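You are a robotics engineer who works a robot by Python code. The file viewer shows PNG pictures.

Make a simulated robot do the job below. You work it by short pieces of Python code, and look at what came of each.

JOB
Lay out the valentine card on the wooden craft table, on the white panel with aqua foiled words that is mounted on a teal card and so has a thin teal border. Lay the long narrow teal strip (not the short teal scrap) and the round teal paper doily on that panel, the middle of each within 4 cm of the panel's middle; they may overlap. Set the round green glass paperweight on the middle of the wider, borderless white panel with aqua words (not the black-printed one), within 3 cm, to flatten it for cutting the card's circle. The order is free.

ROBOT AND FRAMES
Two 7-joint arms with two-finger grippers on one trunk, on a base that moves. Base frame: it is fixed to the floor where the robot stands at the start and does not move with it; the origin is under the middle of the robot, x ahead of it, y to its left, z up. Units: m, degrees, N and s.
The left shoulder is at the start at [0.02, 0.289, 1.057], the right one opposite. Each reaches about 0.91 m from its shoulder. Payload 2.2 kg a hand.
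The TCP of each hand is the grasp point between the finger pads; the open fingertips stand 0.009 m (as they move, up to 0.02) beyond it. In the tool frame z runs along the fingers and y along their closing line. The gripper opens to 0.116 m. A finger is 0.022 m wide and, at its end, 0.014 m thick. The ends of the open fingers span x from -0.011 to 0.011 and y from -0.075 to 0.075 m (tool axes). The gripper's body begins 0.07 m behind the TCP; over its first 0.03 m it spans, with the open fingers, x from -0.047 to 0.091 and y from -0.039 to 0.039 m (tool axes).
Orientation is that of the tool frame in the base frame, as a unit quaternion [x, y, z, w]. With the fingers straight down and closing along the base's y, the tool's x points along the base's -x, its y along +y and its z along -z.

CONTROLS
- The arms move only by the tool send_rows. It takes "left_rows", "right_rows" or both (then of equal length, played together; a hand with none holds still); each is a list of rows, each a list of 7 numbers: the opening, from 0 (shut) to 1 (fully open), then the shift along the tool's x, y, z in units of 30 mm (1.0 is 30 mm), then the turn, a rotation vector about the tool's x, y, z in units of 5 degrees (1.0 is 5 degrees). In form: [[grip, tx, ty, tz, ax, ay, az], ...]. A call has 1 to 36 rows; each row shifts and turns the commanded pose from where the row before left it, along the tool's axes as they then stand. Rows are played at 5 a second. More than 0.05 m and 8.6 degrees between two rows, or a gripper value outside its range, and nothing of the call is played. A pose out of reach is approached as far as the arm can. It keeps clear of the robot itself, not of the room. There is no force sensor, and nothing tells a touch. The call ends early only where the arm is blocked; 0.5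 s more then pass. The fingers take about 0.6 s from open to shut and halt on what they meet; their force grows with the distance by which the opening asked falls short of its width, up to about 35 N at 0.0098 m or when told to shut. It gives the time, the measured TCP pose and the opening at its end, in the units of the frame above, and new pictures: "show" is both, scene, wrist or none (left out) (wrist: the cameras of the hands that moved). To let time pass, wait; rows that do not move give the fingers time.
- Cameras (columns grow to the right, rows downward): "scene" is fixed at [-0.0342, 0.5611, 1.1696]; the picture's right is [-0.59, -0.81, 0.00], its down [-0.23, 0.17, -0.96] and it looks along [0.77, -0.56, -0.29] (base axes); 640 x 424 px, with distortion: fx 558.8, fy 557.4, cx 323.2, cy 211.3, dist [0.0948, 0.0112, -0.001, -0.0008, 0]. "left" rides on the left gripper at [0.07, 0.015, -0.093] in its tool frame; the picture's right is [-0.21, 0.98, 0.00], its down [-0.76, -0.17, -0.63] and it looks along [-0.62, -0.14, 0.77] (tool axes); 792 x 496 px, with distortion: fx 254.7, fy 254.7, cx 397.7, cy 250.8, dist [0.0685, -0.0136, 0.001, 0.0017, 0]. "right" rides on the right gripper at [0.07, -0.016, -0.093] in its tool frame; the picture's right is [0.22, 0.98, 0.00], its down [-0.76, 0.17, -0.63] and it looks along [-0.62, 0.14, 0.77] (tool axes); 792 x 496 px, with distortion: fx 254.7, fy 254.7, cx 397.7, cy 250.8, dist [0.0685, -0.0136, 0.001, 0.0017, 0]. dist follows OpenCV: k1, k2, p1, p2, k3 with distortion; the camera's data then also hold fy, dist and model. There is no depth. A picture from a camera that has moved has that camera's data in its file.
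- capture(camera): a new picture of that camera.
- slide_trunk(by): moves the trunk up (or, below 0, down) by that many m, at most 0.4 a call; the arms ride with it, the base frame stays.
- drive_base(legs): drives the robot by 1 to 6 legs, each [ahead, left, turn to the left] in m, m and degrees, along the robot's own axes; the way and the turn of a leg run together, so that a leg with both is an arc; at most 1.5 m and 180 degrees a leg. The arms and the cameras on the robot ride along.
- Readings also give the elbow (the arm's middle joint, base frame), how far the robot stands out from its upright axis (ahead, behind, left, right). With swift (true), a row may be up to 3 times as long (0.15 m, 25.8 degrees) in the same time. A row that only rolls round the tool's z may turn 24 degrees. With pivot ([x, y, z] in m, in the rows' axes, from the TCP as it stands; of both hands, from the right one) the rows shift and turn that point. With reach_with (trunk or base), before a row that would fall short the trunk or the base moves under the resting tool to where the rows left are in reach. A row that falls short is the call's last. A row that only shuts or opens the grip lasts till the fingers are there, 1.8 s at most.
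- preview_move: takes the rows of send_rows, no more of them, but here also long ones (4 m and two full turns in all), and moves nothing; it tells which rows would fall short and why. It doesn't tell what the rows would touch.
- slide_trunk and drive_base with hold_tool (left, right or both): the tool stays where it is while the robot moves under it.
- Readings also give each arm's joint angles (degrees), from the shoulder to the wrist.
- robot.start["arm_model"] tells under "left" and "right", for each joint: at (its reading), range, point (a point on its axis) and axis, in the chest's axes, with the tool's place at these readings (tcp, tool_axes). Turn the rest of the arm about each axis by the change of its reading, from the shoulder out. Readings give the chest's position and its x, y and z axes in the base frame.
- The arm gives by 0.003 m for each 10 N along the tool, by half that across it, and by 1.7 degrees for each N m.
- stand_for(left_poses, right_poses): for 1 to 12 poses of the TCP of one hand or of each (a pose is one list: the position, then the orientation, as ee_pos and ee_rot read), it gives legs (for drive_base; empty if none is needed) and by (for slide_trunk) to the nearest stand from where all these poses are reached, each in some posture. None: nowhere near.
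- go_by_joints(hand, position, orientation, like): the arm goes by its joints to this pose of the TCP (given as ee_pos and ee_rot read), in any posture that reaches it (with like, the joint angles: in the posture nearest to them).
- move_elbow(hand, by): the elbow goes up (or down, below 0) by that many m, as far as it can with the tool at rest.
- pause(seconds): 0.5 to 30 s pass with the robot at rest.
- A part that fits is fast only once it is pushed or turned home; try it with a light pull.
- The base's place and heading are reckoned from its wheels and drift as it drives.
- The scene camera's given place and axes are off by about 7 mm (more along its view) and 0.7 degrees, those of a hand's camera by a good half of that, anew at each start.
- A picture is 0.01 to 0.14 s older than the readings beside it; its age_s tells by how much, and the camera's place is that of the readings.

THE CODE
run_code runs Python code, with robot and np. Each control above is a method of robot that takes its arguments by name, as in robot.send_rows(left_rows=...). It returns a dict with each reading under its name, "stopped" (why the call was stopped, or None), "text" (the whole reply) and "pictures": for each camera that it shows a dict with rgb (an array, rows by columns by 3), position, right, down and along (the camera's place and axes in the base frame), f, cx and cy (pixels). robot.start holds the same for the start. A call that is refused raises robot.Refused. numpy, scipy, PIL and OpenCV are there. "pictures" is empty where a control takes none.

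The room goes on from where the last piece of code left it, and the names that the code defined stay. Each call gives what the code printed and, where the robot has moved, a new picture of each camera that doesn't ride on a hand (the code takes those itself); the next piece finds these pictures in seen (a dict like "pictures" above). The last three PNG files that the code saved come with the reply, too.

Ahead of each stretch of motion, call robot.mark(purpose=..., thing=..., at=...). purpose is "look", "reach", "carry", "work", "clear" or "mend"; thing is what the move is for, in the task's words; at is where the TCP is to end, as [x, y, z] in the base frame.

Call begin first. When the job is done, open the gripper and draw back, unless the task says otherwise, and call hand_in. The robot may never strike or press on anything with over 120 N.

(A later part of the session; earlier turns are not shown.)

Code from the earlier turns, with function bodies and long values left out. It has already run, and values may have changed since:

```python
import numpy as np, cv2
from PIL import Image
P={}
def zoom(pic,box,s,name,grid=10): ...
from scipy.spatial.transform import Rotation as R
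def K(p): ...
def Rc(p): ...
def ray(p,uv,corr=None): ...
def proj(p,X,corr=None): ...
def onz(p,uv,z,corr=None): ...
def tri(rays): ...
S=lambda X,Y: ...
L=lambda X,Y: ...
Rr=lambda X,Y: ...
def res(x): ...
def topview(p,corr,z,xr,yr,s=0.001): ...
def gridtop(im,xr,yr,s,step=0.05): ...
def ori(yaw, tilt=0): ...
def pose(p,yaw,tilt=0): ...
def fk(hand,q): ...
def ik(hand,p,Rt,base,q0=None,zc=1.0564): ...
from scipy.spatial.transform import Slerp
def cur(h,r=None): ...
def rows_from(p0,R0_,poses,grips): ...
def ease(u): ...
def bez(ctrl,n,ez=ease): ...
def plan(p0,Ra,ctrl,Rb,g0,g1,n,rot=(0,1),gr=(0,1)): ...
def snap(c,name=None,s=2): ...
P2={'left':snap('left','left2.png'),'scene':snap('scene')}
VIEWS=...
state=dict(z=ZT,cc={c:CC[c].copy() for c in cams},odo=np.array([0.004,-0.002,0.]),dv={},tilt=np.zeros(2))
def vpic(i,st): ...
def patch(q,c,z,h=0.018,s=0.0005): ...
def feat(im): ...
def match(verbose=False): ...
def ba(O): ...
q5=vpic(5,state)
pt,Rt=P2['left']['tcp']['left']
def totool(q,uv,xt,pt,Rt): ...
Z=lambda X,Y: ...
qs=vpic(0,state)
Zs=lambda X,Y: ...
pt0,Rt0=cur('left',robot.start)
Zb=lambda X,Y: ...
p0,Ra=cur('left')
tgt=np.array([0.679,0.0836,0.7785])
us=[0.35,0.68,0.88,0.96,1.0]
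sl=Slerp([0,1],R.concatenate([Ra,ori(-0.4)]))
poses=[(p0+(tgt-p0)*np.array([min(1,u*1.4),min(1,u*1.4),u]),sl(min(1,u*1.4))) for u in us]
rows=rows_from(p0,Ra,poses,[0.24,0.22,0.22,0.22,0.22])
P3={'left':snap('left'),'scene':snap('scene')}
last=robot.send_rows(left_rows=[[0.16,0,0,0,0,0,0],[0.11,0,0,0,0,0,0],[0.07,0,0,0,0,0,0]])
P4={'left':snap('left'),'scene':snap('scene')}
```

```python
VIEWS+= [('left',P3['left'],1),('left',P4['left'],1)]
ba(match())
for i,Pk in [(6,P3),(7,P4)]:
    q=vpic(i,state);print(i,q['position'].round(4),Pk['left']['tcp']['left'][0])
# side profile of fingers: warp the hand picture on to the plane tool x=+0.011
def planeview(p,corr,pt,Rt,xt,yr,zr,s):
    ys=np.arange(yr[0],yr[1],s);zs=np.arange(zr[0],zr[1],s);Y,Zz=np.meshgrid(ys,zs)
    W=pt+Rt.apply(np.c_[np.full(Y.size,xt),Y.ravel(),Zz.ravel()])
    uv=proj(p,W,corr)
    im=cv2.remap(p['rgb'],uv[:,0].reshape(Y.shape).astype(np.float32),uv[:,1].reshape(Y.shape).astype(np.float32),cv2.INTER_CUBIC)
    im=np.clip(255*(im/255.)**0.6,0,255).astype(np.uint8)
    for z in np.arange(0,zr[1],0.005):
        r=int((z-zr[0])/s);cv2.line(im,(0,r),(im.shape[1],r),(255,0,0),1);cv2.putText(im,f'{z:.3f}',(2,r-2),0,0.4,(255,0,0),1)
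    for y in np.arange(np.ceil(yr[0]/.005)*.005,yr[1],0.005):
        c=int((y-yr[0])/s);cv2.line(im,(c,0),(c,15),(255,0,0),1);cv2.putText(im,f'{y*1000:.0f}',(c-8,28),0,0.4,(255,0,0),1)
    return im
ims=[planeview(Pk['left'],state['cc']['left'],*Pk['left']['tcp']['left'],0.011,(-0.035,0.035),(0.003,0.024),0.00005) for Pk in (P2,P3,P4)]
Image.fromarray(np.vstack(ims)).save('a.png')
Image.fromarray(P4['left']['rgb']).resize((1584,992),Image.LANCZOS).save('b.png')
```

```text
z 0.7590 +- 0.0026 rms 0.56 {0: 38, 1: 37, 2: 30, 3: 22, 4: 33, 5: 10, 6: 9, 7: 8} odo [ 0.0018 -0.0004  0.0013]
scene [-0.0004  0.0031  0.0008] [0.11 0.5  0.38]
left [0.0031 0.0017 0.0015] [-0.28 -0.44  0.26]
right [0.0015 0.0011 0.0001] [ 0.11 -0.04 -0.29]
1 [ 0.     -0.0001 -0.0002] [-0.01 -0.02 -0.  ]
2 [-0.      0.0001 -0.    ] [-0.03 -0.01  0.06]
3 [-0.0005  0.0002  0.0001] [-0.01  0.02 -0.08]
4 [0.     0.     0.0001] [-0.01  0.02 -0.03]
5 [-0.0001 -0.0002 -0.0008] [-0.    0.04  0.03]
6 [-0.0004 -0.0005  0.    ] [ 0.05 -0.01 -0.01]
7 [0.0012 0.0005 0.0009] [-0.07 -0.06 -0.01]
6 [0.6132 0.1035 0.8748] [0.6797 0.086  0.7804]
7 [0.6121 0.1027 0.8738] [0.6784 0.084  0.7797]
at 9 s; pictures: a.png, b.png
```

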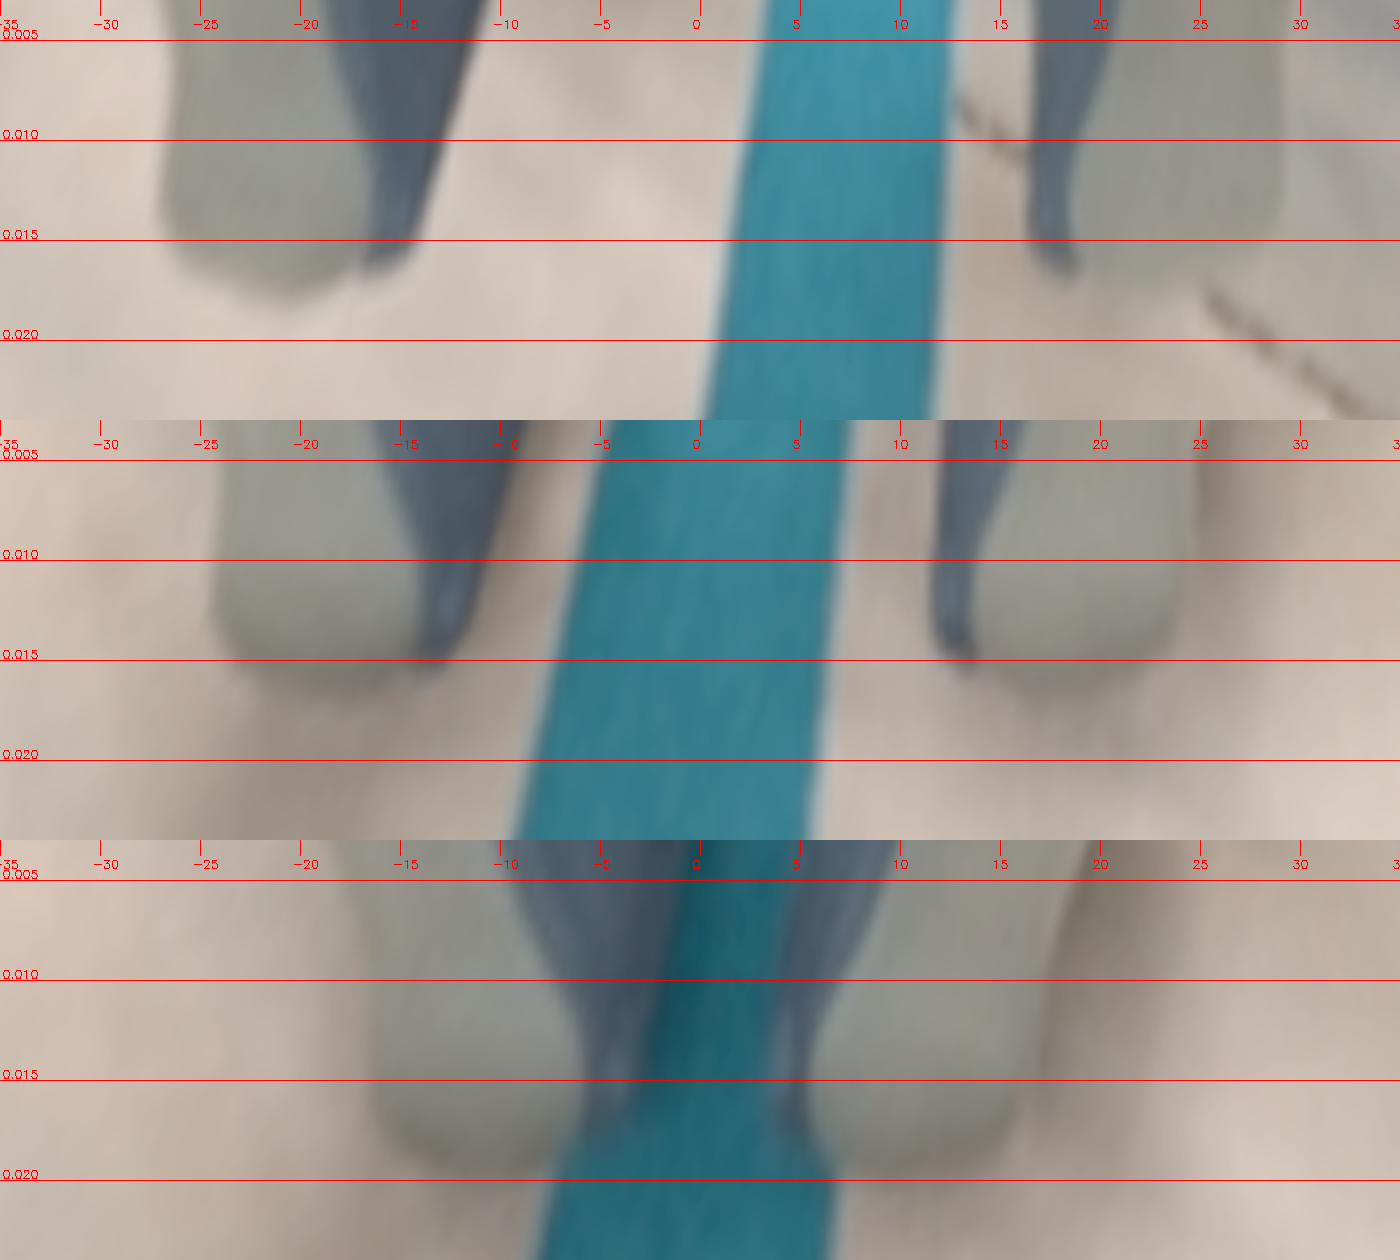

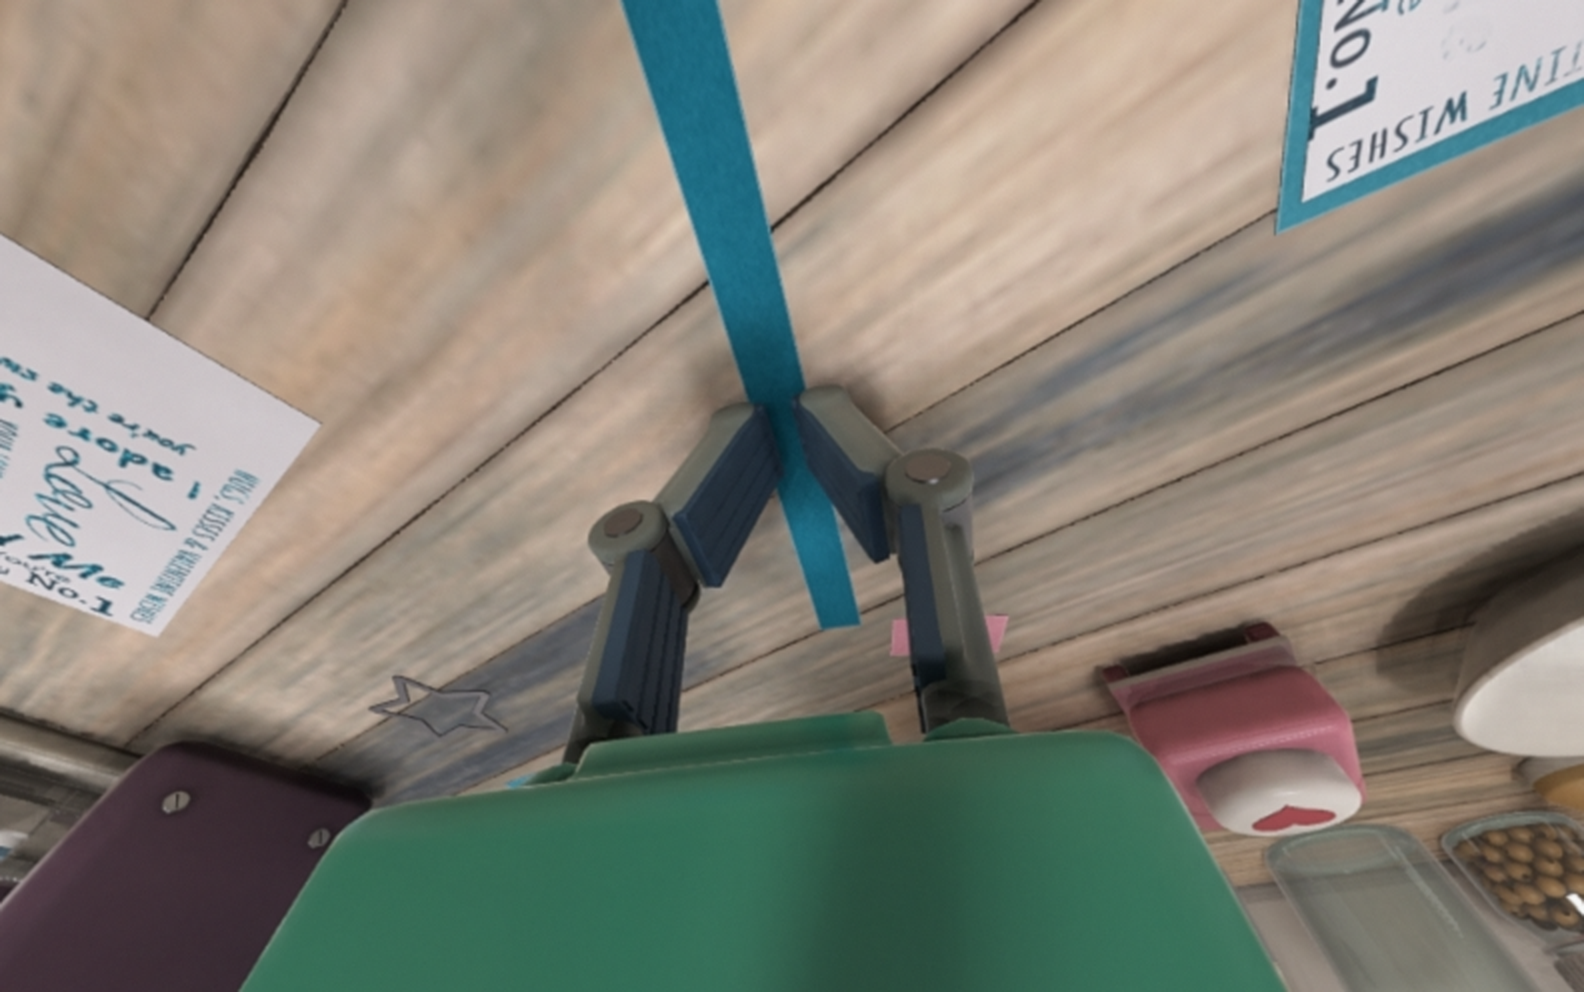

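```python
qs=vpic(0,state)
Z3=lambda X,Y:(300+X/7-.5,130+Y/7-.5);Zs3=lambda X,Y:(255+X/12-.5,250+Y/12-.5)
for i in (5,6,7): print(i,vpic(i,state)['position'].round(4),VIEWS[i][1]['position'])
for i,a,b in [(5,Z(490,623),Zs(587,604)),(5,Z(405,386),Zs(650,639)),(5,Z(845,297),Zs(517,677)),
   (6,Z3(537,755),Zs3(553,528)),(6,Z3(450,516),Zs3(633,585)),(6,Z3(794,452),Zs3(482,630)),(7,Z3(672,488),Zs3(535,625))]:
    q=vpic(i,state);X=tri([ray(q,a),ray(qs,b)]);print(i,X.round(4),'above table',round(X[2]-state['z'],4),'below cam',round(q['position'][2]-X[2],4),(proj(qs,X)-b).round(2))
# strip edges as seen near the fingers
for i,Pk in [(6,P3),(7,P4)]:
    q=vpic(i,state);print([onz(q,uv,state['z']).round(4) for uv in ([Z3(520,500),Z3(725,470)] if i==6 else [Z3(515,470),Z3(715,430)])])
print(onz(qs,Zs3(845,843),state['z']),onz(qs,Zs3(935,808),state['z']),onz(qs,Zs3(170,410),state['z']))
ims=[]
for k in range(2):
    acc=np.mean([robot.capture(camera='scene')['pictures']['scene']['rgb'].astype(float) for _ in range(3)],0)
zoom(np.clip(255*(acc/255)**0.8,0,255).astype(np.uint8),(275,280,320,315),26,'a.png',grid=5)
zoom(np.clip(255*(P3['scene']['rgb']/255)**0.8,0,255).astype(np.uint8),(275,280,320,315),26,'b.png',grid=5)
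```

```text
5 [0.613  0.0997 0.9079] [0.6102 0.0974 0.9088]
6 [0.6132 0.1035 0.8748] [0.6107 0.1015 0.8749]
7 [0.6121 0.1027 0.8738] [0.608  0.0997 0.8731]
5 [0.6926 0.0656 0.7939] above table 0.0349 below cam 0.114 [-0.07 -0.01]
5 [0.6709 0.0652 0.7933] above table 0.0343 below cam 0.1146 [-0.33 -0.02]
5 [0.6711 0.0977 0.7934] above table 0.0344 below cam 0.1145 [-0.06 -0.02]
6 [0.6912 0.0722 0.7623] above table 0.0033 below cam 0.1125 [-0.29 -0.07]
6 [0.6706 0.0722 0.7611] above table 0.0021 below cam 0.1137 [0.01 0.  ]
6 [0.6712 0.0971 0.7613] above table 0.0023 below cam 0.1135 [-0.02 -0.01]
7 [0.6719 0.0875 0.7589] above table -0.0001 below cam 0.1149 [0.17 0.04]
[array([0.6716, 0.077 , 0.759 ]), array([0.6727, 0.0919, 0.759 ])]
[array([0.6677, 0.0768, 0.759 ]), array([0.668 , 0.0913, 0.759 ])]
[0.59504425 0.09189834 0.75899032] [0.59571944 0.07675625 0.75899032] [0.76511886 0.08993546 0.75899032]
at 9 s; pictures: a.png, b.png
```

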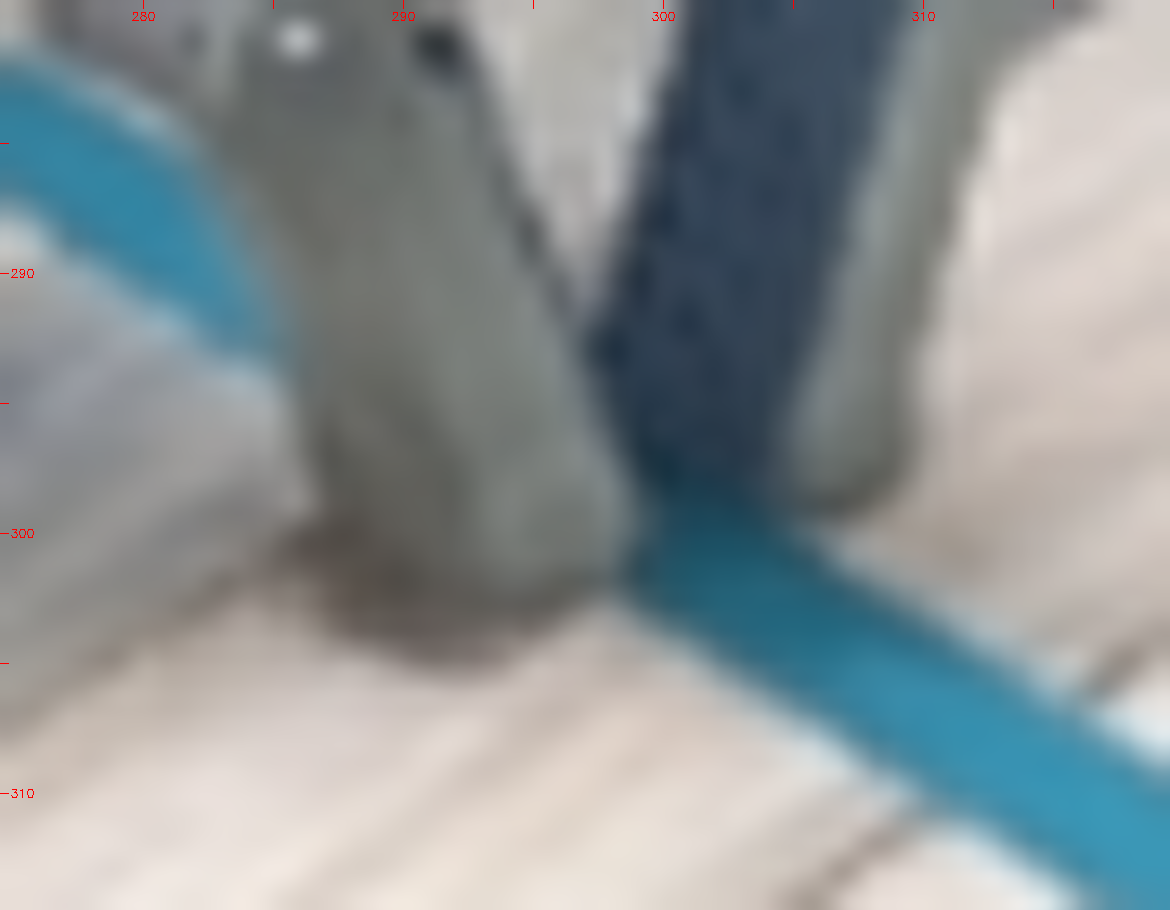

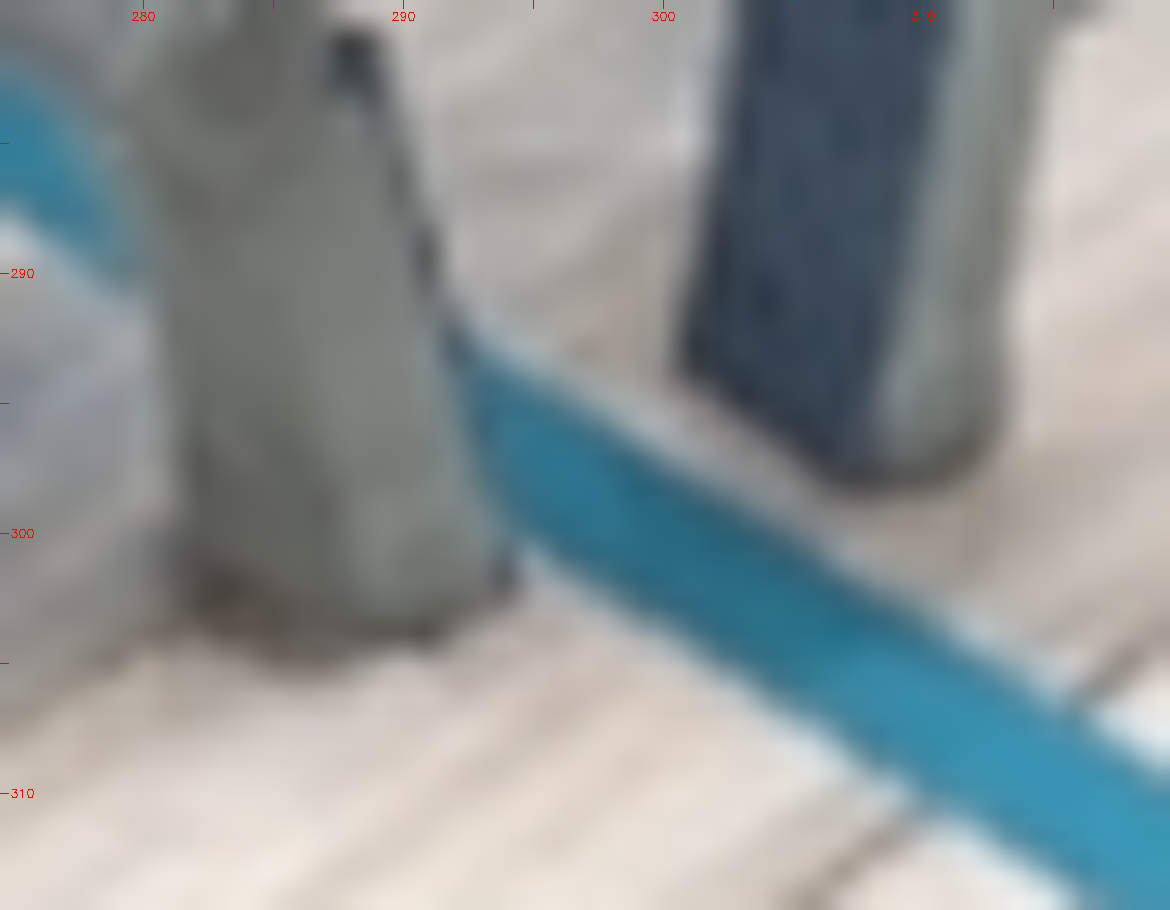

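```python
robot.mark(purpose='mend',thing='long narrow teal strip',at=[0.679,0.084,0.777])
last=robot.send_rows(left_rows=[[0.2,0,0,0,0,0,0],[0.2,0,0,0,0,0,0],[0.2,0,0,0.07,0,0,0],[0.2,0,0,0.065,0,0,0],[0.15,0,0,0,0,0,0],[0.1,0,0,0,0,0,0],[0.07,0,0,0,0,0,0]]);print(last['text'][:230],last['stopped'])
P5={'left':snap('left'),'scene':snap('scene')}
zoom(P5['left'],(300,130,500,290),7,'a.png')
zoom(P5['scene'],(255,250,355,330),12,'b.png')
```

```text
time: 16.4
left_ee_pos: [0.6788, 0.0839, 0.7799]
left_ee_rot: [0.003, 1.0, 0.001, -0.001]
left_width: 0.0036
left_joint angles: [120.5, -15.2, 25.8, 78.0, -21.5, -44.5, 18.1]
left_elbow: [0.4336, 0.1538, 1.2099]
right_ee_pos: [0.5 None
at 16 s; pictures: scene, a.png, b.png
```

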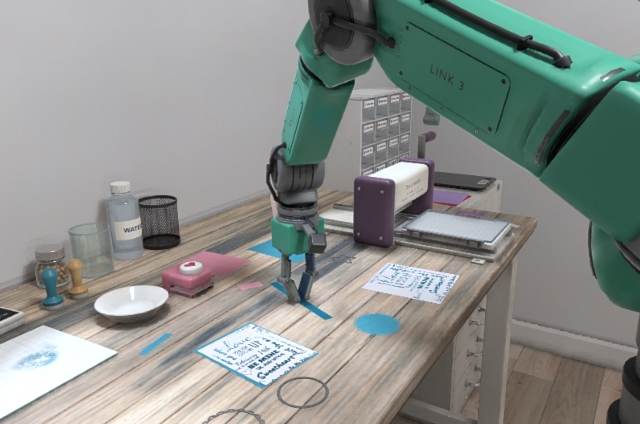

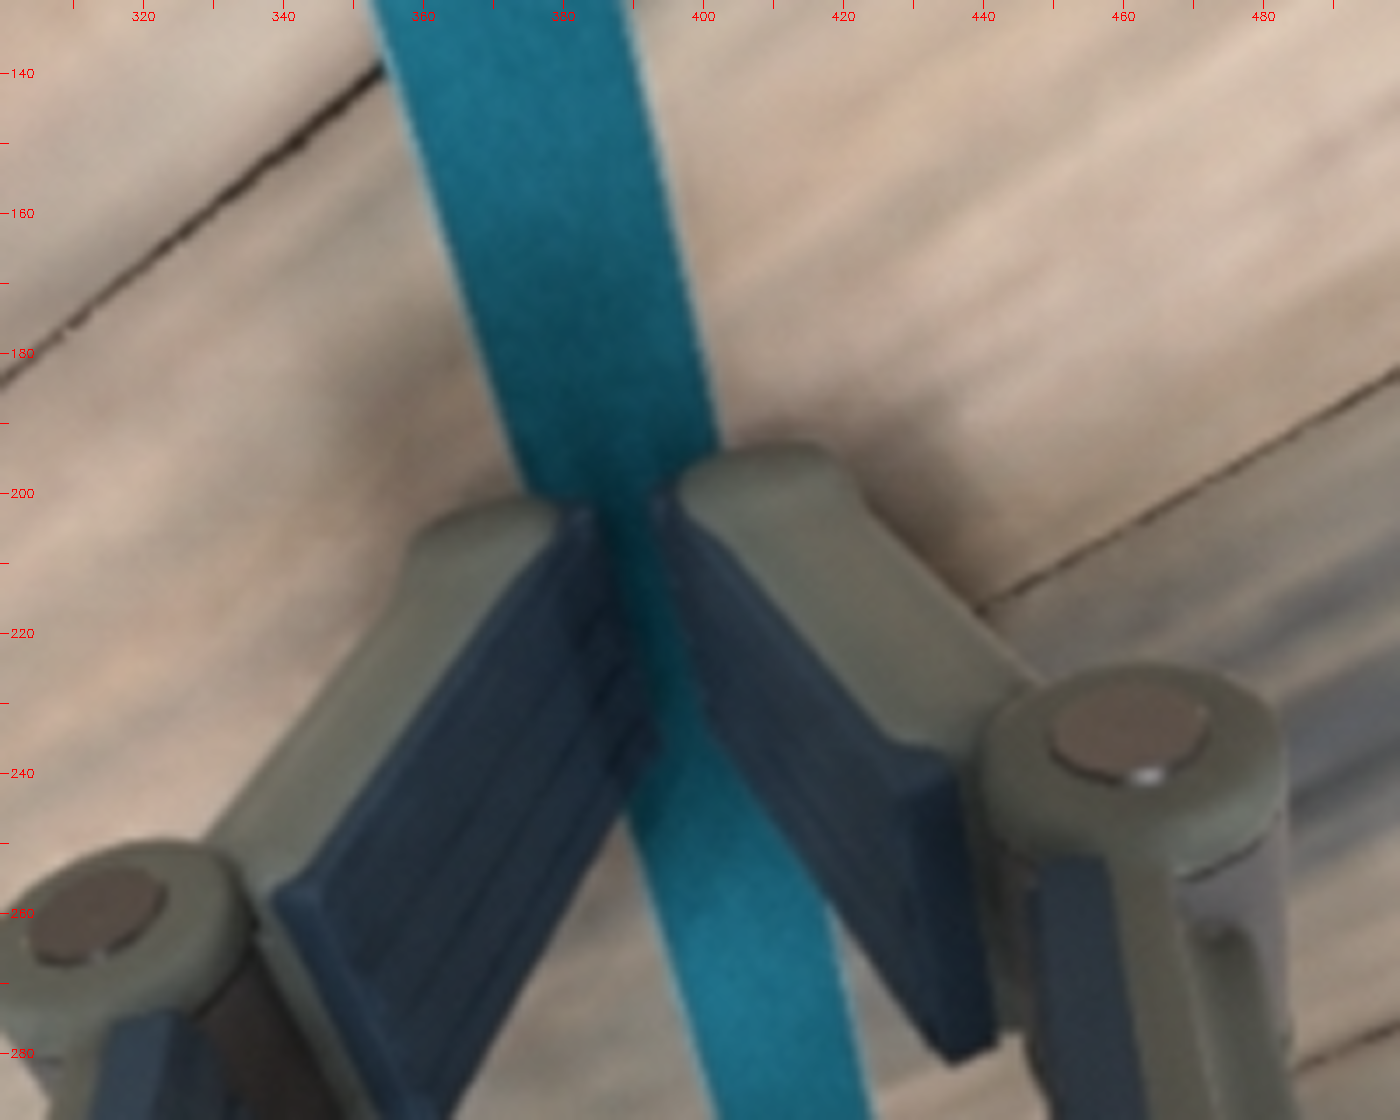

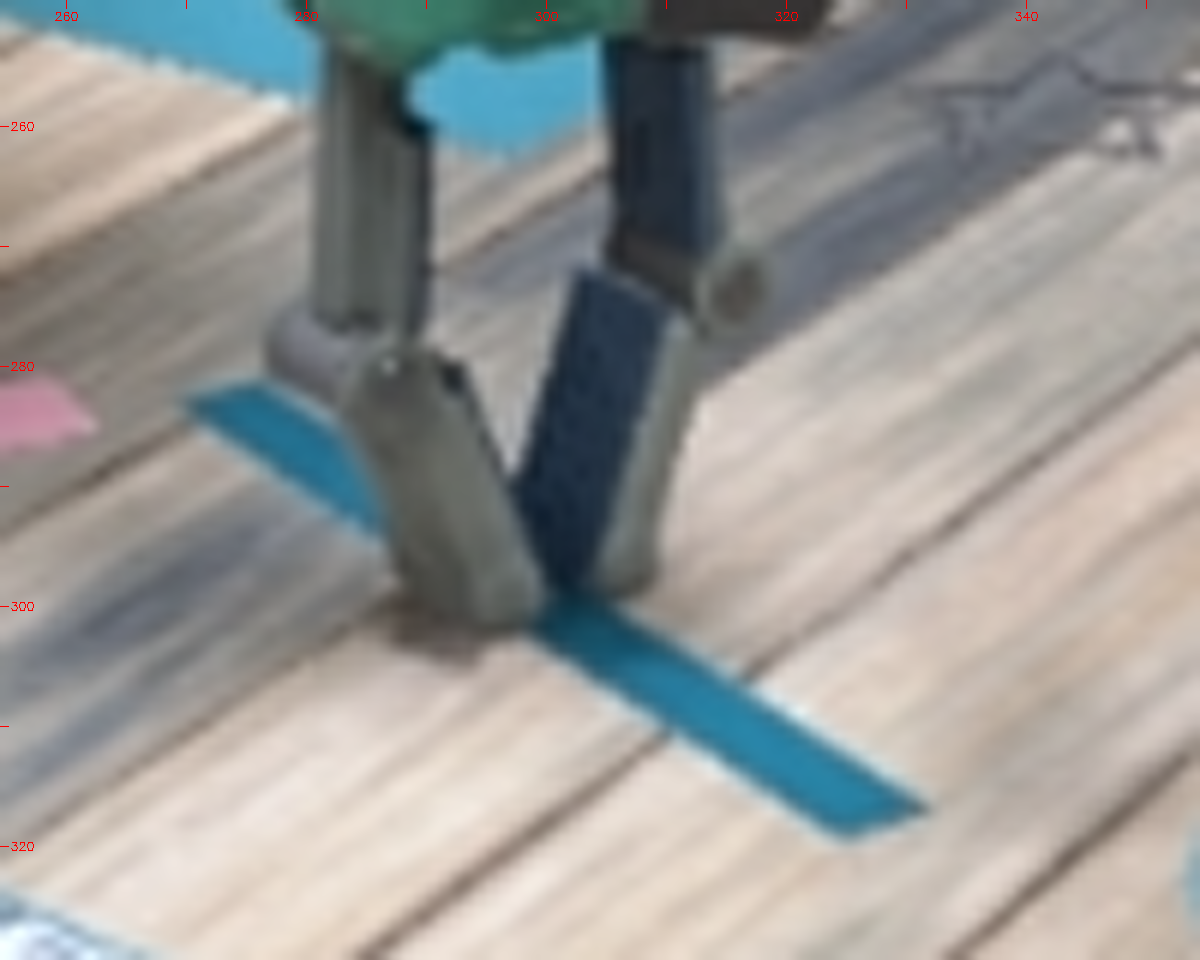

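```python
state['z']
xr=(0.30,0.70);yr=(-0.12,0.36)
ims=[gridtop(topview(vpic(i,state),None,state['z'],xr,yr,0.0005),xr,yr,0.0005,0.02) for i in (4,0)]
Image.fromarray(ims[0]).save('a.png');Image.fromarray(ims[1]).save('b.png')
CMD={'left':(np.array([0.679,0.0836,0.7745]),ori(-0.4))}
p0,Ra=CMD['left']
way=[([0.62,0.105,0.7775],0),([0.43,0.11,0.7775],0),([0.42,0.11,0.80],0),([0.358,0.11,0.80],0),([0.358,0.11,0.772],0),([0.358,0.11,0.82],0),([0.51,0.253,0.79],-24)]
rows=rows_from(p0,Ra,[(np.array(p),ori(y)) for p,y in way],[0]*len(way))
print(robot.preview_move(left_rows=rows)['text'])
base=(0.1928,-0.1452,23.2)
for p,y in way: print(p,ik('left',p,ori(y),base,q0=last['left_joint angles'])[0].round(0))
```

```text
left hand would fall short: row 4, 5, 6 (row 4: joint 4 at its end (1 is at the shoulder); short by 0.015 m and 0.0 degrees; another posture of the arm reaches the last pose; with reach_with the robot looks for a place from which the rows are in reach)
[0.62, 0.105, 0.7775] [126. -12.  24.  93. -23. -35.  19.]
[0.43, 0.11, 0.7775] [142. -14.  22. 132. -20.  -8.  22.]
[0.42, 0.11, 0.8] [146. -12.  23. 135. -21. -10.  23.]
[0.358, 0.11, 0.8] [143.  -4.  27. 142. -63. -15.  65.]
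[0.358, 0.11, 0.772] [143. -17.  21. 142. -61.  -0.  65.]
[0.358, 0.11, 0.82] [143.   4.  32. 142. -64. -24.  64.]
[0.51, 0.253, 0.79] [133.  10.  15. 114. -41. -28.  -6.]
at 16 s; pictures: scene, a.png, b.png
```

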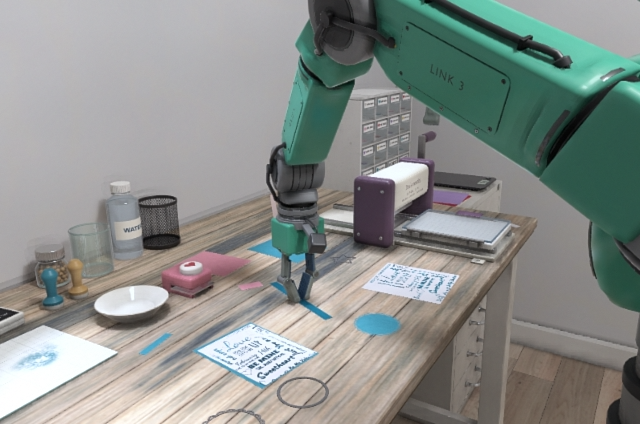

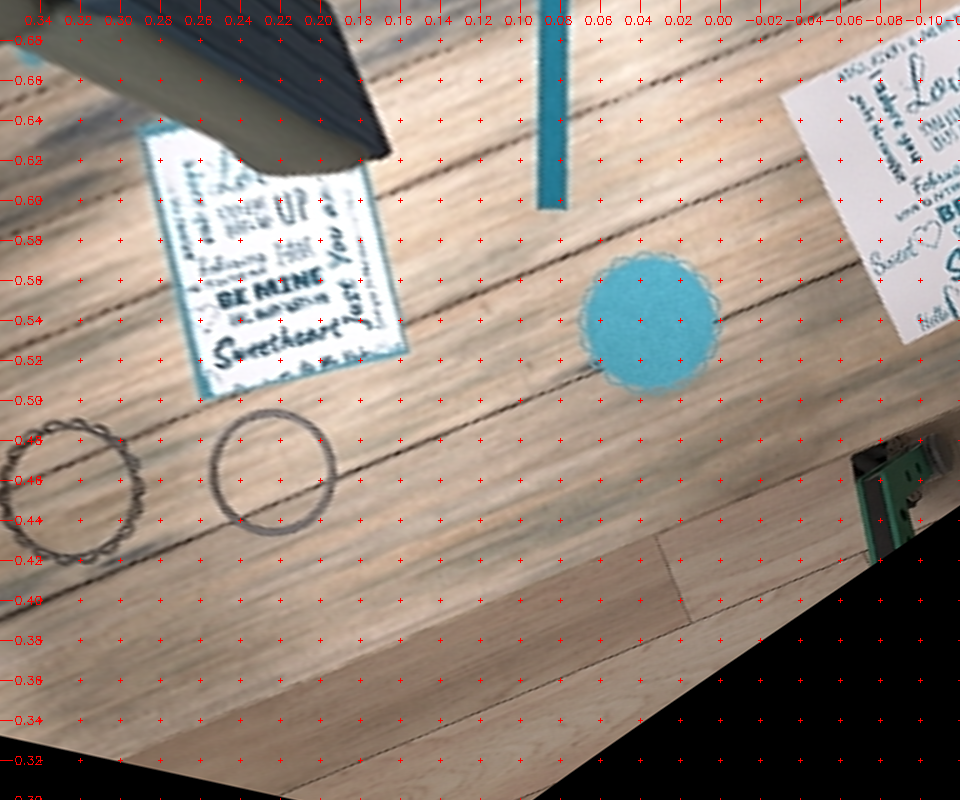

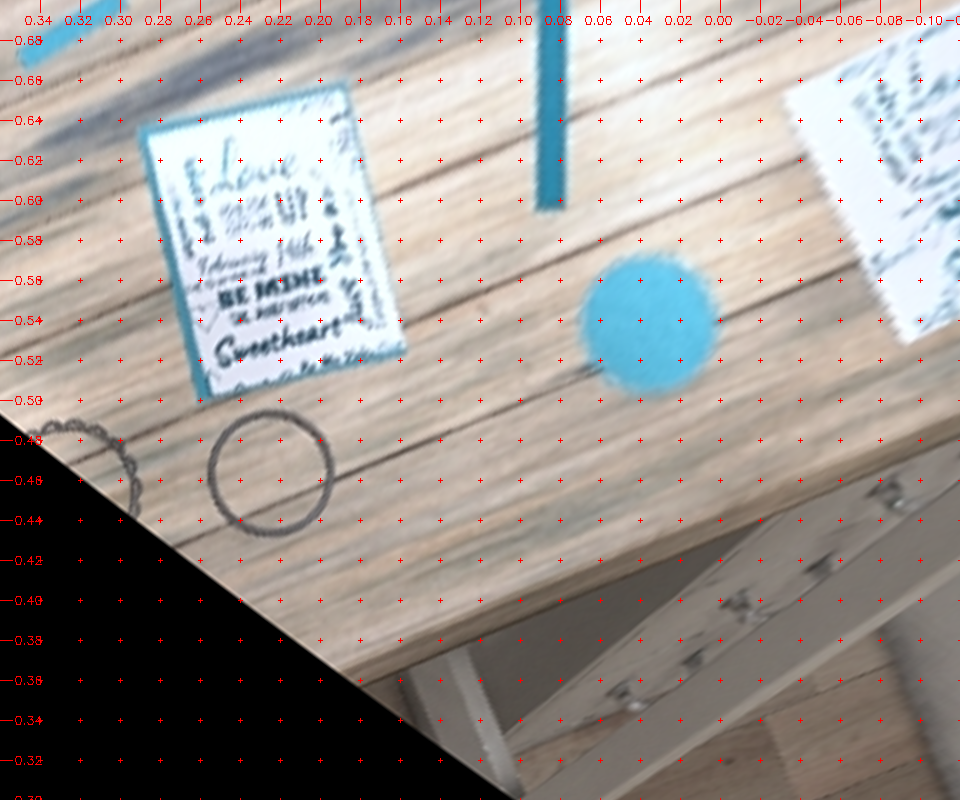

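```python
p0,Ra=CMD['left']
zd=0.7775
ctrl=[[0.679,0.0836,zd],[0.62,0.122,zd],[0.54,0.115,zd],[0.4615,0.0795,zd]]
pts,u=bez(ctrl,15)
yaws=-0.4+23.2*u
def segd(c,yaw,P_):
    d=np.array([np.cos(np.radians(yaw)),np.sin(np.radians(yaw))]);t=np.clip((np.array(P_)-c[:2])@d,-.085,.085);return np.linalg.norm(c[:2]+t*d-P_)
for p,y in zip(pts,yaws): print(p.round(3),round(y,1),round(segd(p,y,(0.538,0.035))-0.042,3),round(segd(p,y,(0.524,0.156))-0.007,3),round(segd(p,y,(0.658,0.187))-0.007,3))
drag=[(p,ori(y)) for p,y in zip(pts,yaws)]
allp=[(np.array(ctrl[0]),Ra)]+drag+[(np.array(p),ori(y)) for p,y in [([0.44,0.07,0.80],22.8),([0.40,0.0535,0.80],22.8),([0.40,0.0535,0.772],22.8),([0.40,0.0535,0.82],22.8),([0.537,0.171,0.81],50),([0.537,0.171,0.78],50)]]
print(robot.preview_move(left_rows=rows_from(p0,Ra,allp,[0]*len(allp)))['text'])
robot.mark(purpose='work',thing='long narrow teal strip',at=[0.4615,0.0795,0.779])
ps=[(np.array(ctrl[0]),Ra)]+drag[:4]
last=robot.send_rows(left_rows=rows_from(p0,Ra,ps,[0]*len(ps)));CMD['left']=ps[-1];print(last['text'][:230],last['stopped'],ps[-1][0])
P6={'left':snap('left','a.png'),'scene':snap('scene')}
zoom(P6['scene'],(240,240,400,360),8,'b.png')
```

```text
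[0.671 0.088 0.778] 0.5 0.029 0.086 0.092
[0.661 0.094 0.777] 1.7 0.026 0.076 0.086
[0.648 0.099 0.778] 3.1 0.023 0.066 0.08
[0.633 0.104 0.778] 4.7 0.021 0.057 0.074
[0.617 0.107 0.778] 6.5 0.021 0.052 0.068
[0.599 0.109 0.778] 8.3 0.022 0.05 0.062
[0.58  0.109 0.777] 10.2 0.024 0.049 0.056
[0.561 0.108 0.778] 12.2 0.025 0.048 0.056
[0.543 0.105 0.778] 14.1 0.025 0.047 0.062
[0.525 0.102 0.778] 15.9 0.026 0.045 0.074
[0.508 0.097 0.778] 17.7 0.026 0.044 0.087
[0.493 0.092 0.778] 19.3 0.027 0.043 0.1
[0.481 0.088 0.778] 20.7 0.027 0.042 0.113
[0.47  0.083 0.778] 21.9 0.028 0.04 0.124
[0.462 0.08  0.778] 22.8 0.029 0.039 0.133
every row is in reach
time: 17.8
left_ee_pos: [0.6349, 0.1038, 0.7796]
left_ee_rot: [-0.039, 0.999, -0.001, 0.004]
left_width: 0.0026
left_joint angles: [126.2, -12.9, 24.0, 91.0, -20.5, -36.1, 22.3]
left_elbow: [0.4136, 0.1598, 1.2412]
right_ee_pos: [ None [0.63325841 0.10362173 0.7775    ]
at 18 s; pictures: scene, a.png, b.png
```

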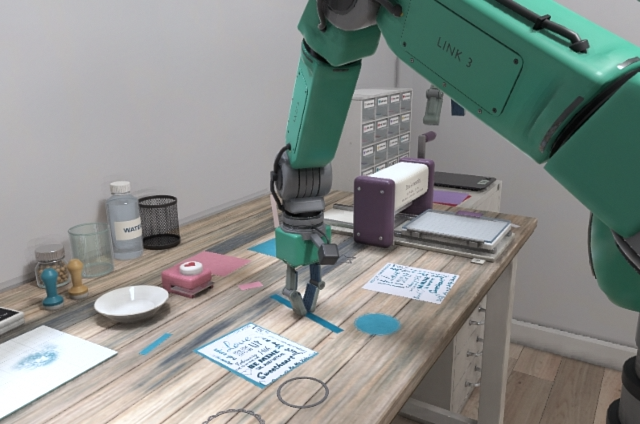

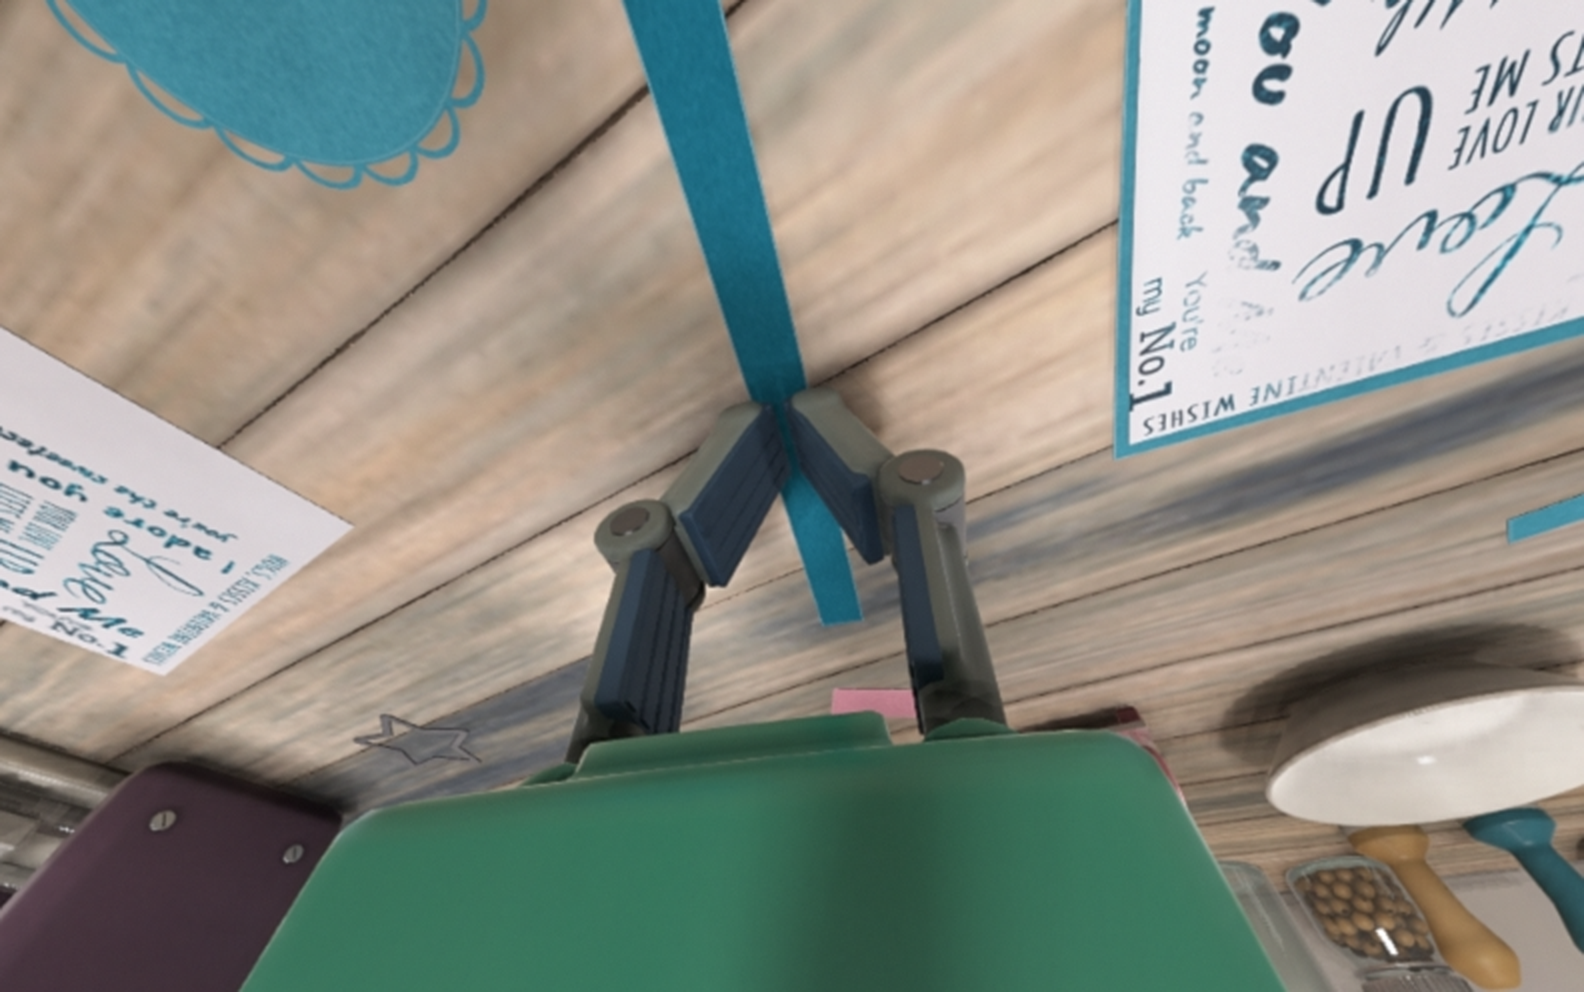

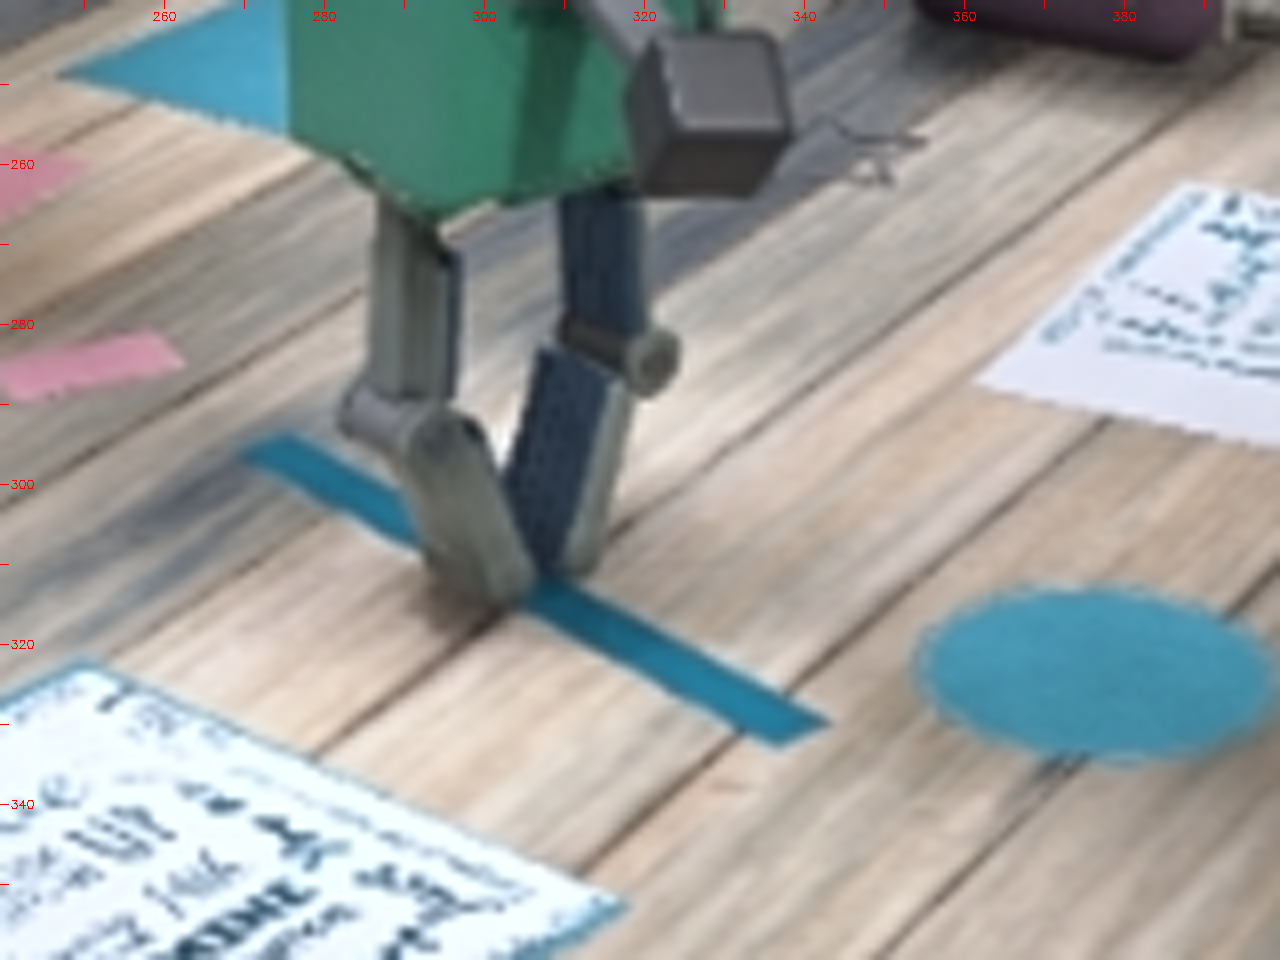

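```python
p0,Ra=CMD['left']
robot.mark(purpose='carry',thing='long narrow teal strip',at=[0.579,0.223,0.782])
ps=[(p0+[0,0,dz],Ra) for dz in (0.002,0.006,0.014)]
last=robot.send_rows(left_rows=rows_from(p0,Ra,ps,[0]*len(ps)));CMD['left']=ps[-1];print(last['text'][:230],last['stopped'],ps[-1][0])
P7={'left':snap('left','a.png'),'scene':snap('scene')}
zoom(P7['scene'],(240,240,400,360),8,'b.png')
```

```text
time: 18.9
left_ee_pos: [0.6338, 0.1028, 0.7919]
left_ee_rot: [-0.039, 0.999, 0.0, 0.002]
left_width: 0.0
left_joint angles: [127.7, -12.5, 24.6, 91.6, -20.1, -37.3, 22.2]
left_elbow: [0.4103, 0.1599, 1.2509]
right_ee_pos: [0.5956 None [0.63325841 0.10362173 0.7915    ]
at 19 s; pictures: scene, a.png, b.png
```

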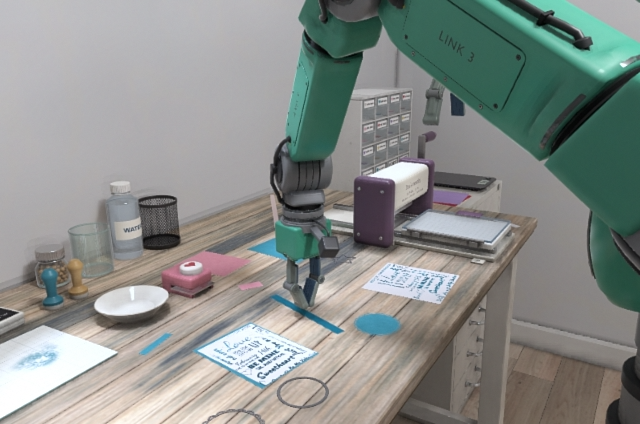

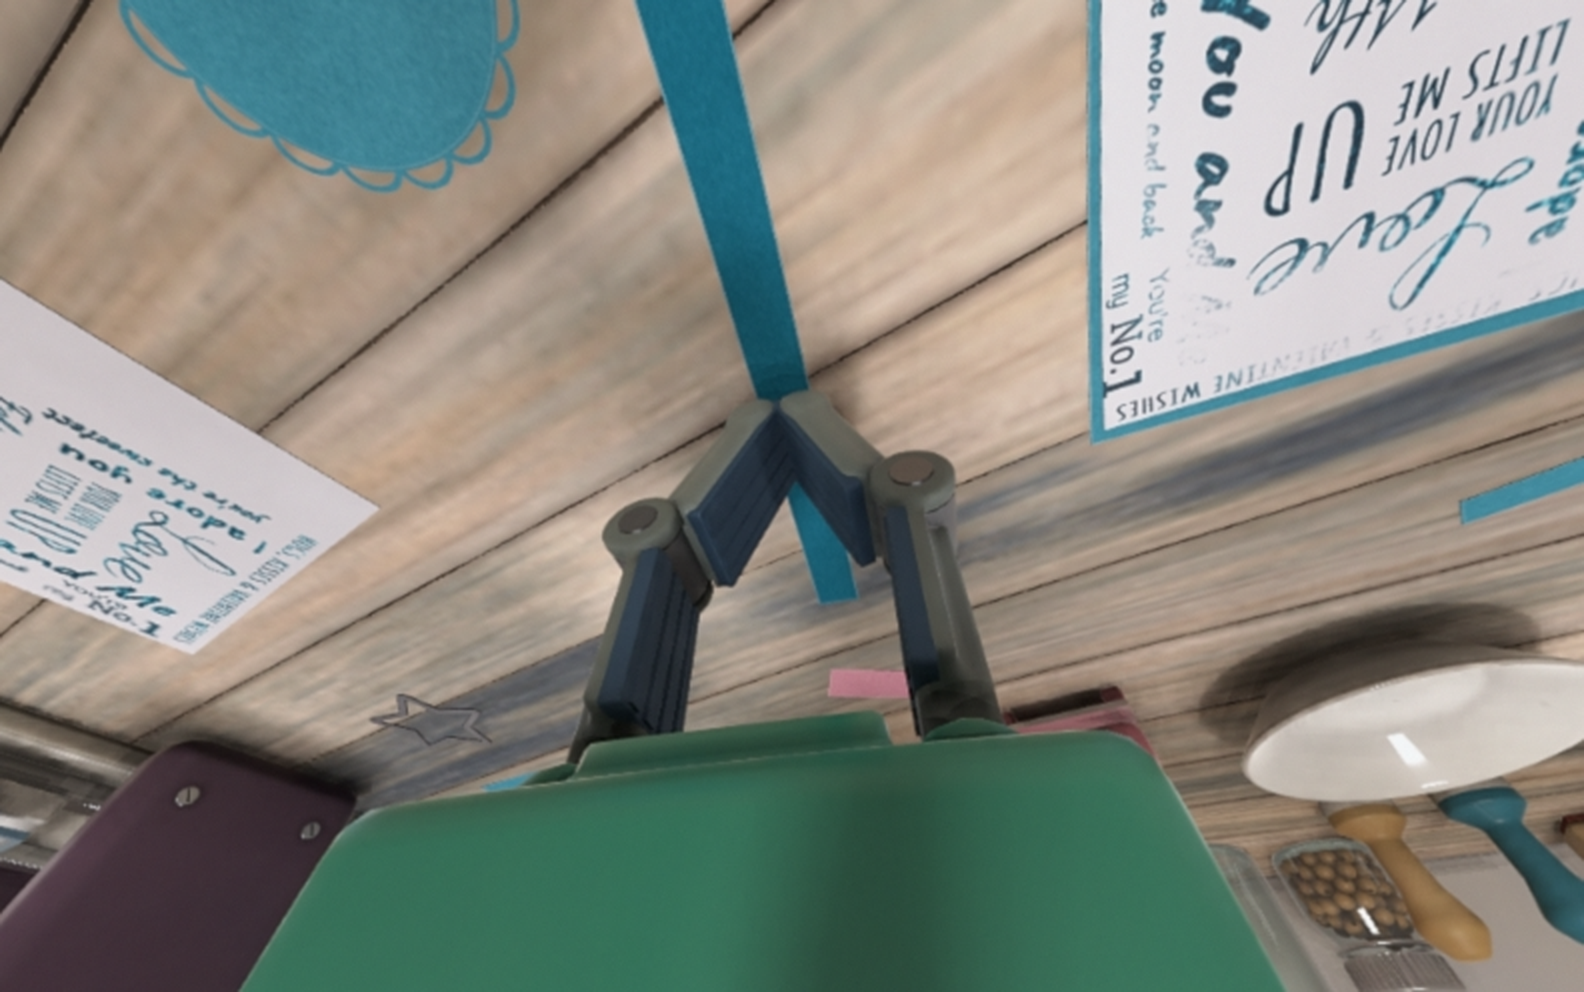

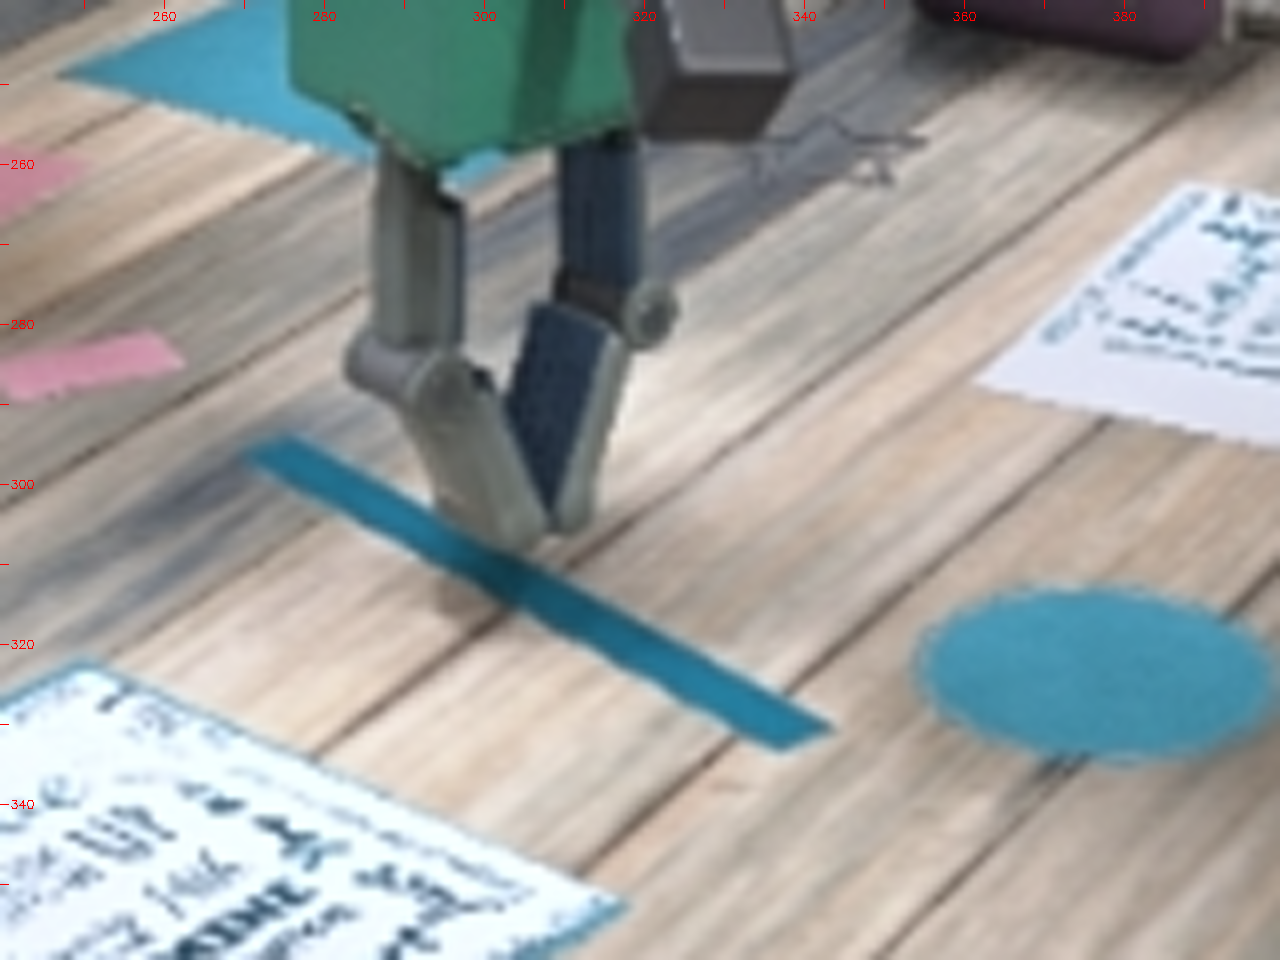

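```python
p0,Ra=CMD['left']
robot.mark(purpose='work',thing='long narrow teal strip',at=[0.4615,0.0795,0.779])
pd=drag[3][0]
ps=[(pd+[0,0,0.007],Ra),(pd+[0,0,0.002],Ra),(pd,Ra),(pd,Ra),(pd,Ra)]
gs=[0.08,0.08,0.08,0,0]
ps+=drag[4:];gs+=[0]*len(drag[4:])
last=robot.send_rows(left_rows=rows_from(p0,Ra,ps,gs));CMD['left']=ps[-1];print(last['text'][:230],last['stopped'],ps[-1][0])
P8={'left':snap('left','a.png'),'scene':snap('scene')}
zoom(P8['scene'],(300,280,480,420),7,'b.png')
```

```text
time: 28.1
left_ee_pos: [0.4616, 0.0795, 0.7793]
left_ee_rot: [-0.198, 0.98, 0.001, 0.003]
left_width: 0.0
left_joint angles: [137.3, -8.8, 30.4, 126.9, -52.9, -18.2, 79.2]
left_elbow: [0.3687, 0.1672, 1.3021]
right_ee_pos: [0.595 None [0.4615 0.0795 0.7775]
at 28 s; pictures: scene, a.png, b.png
```

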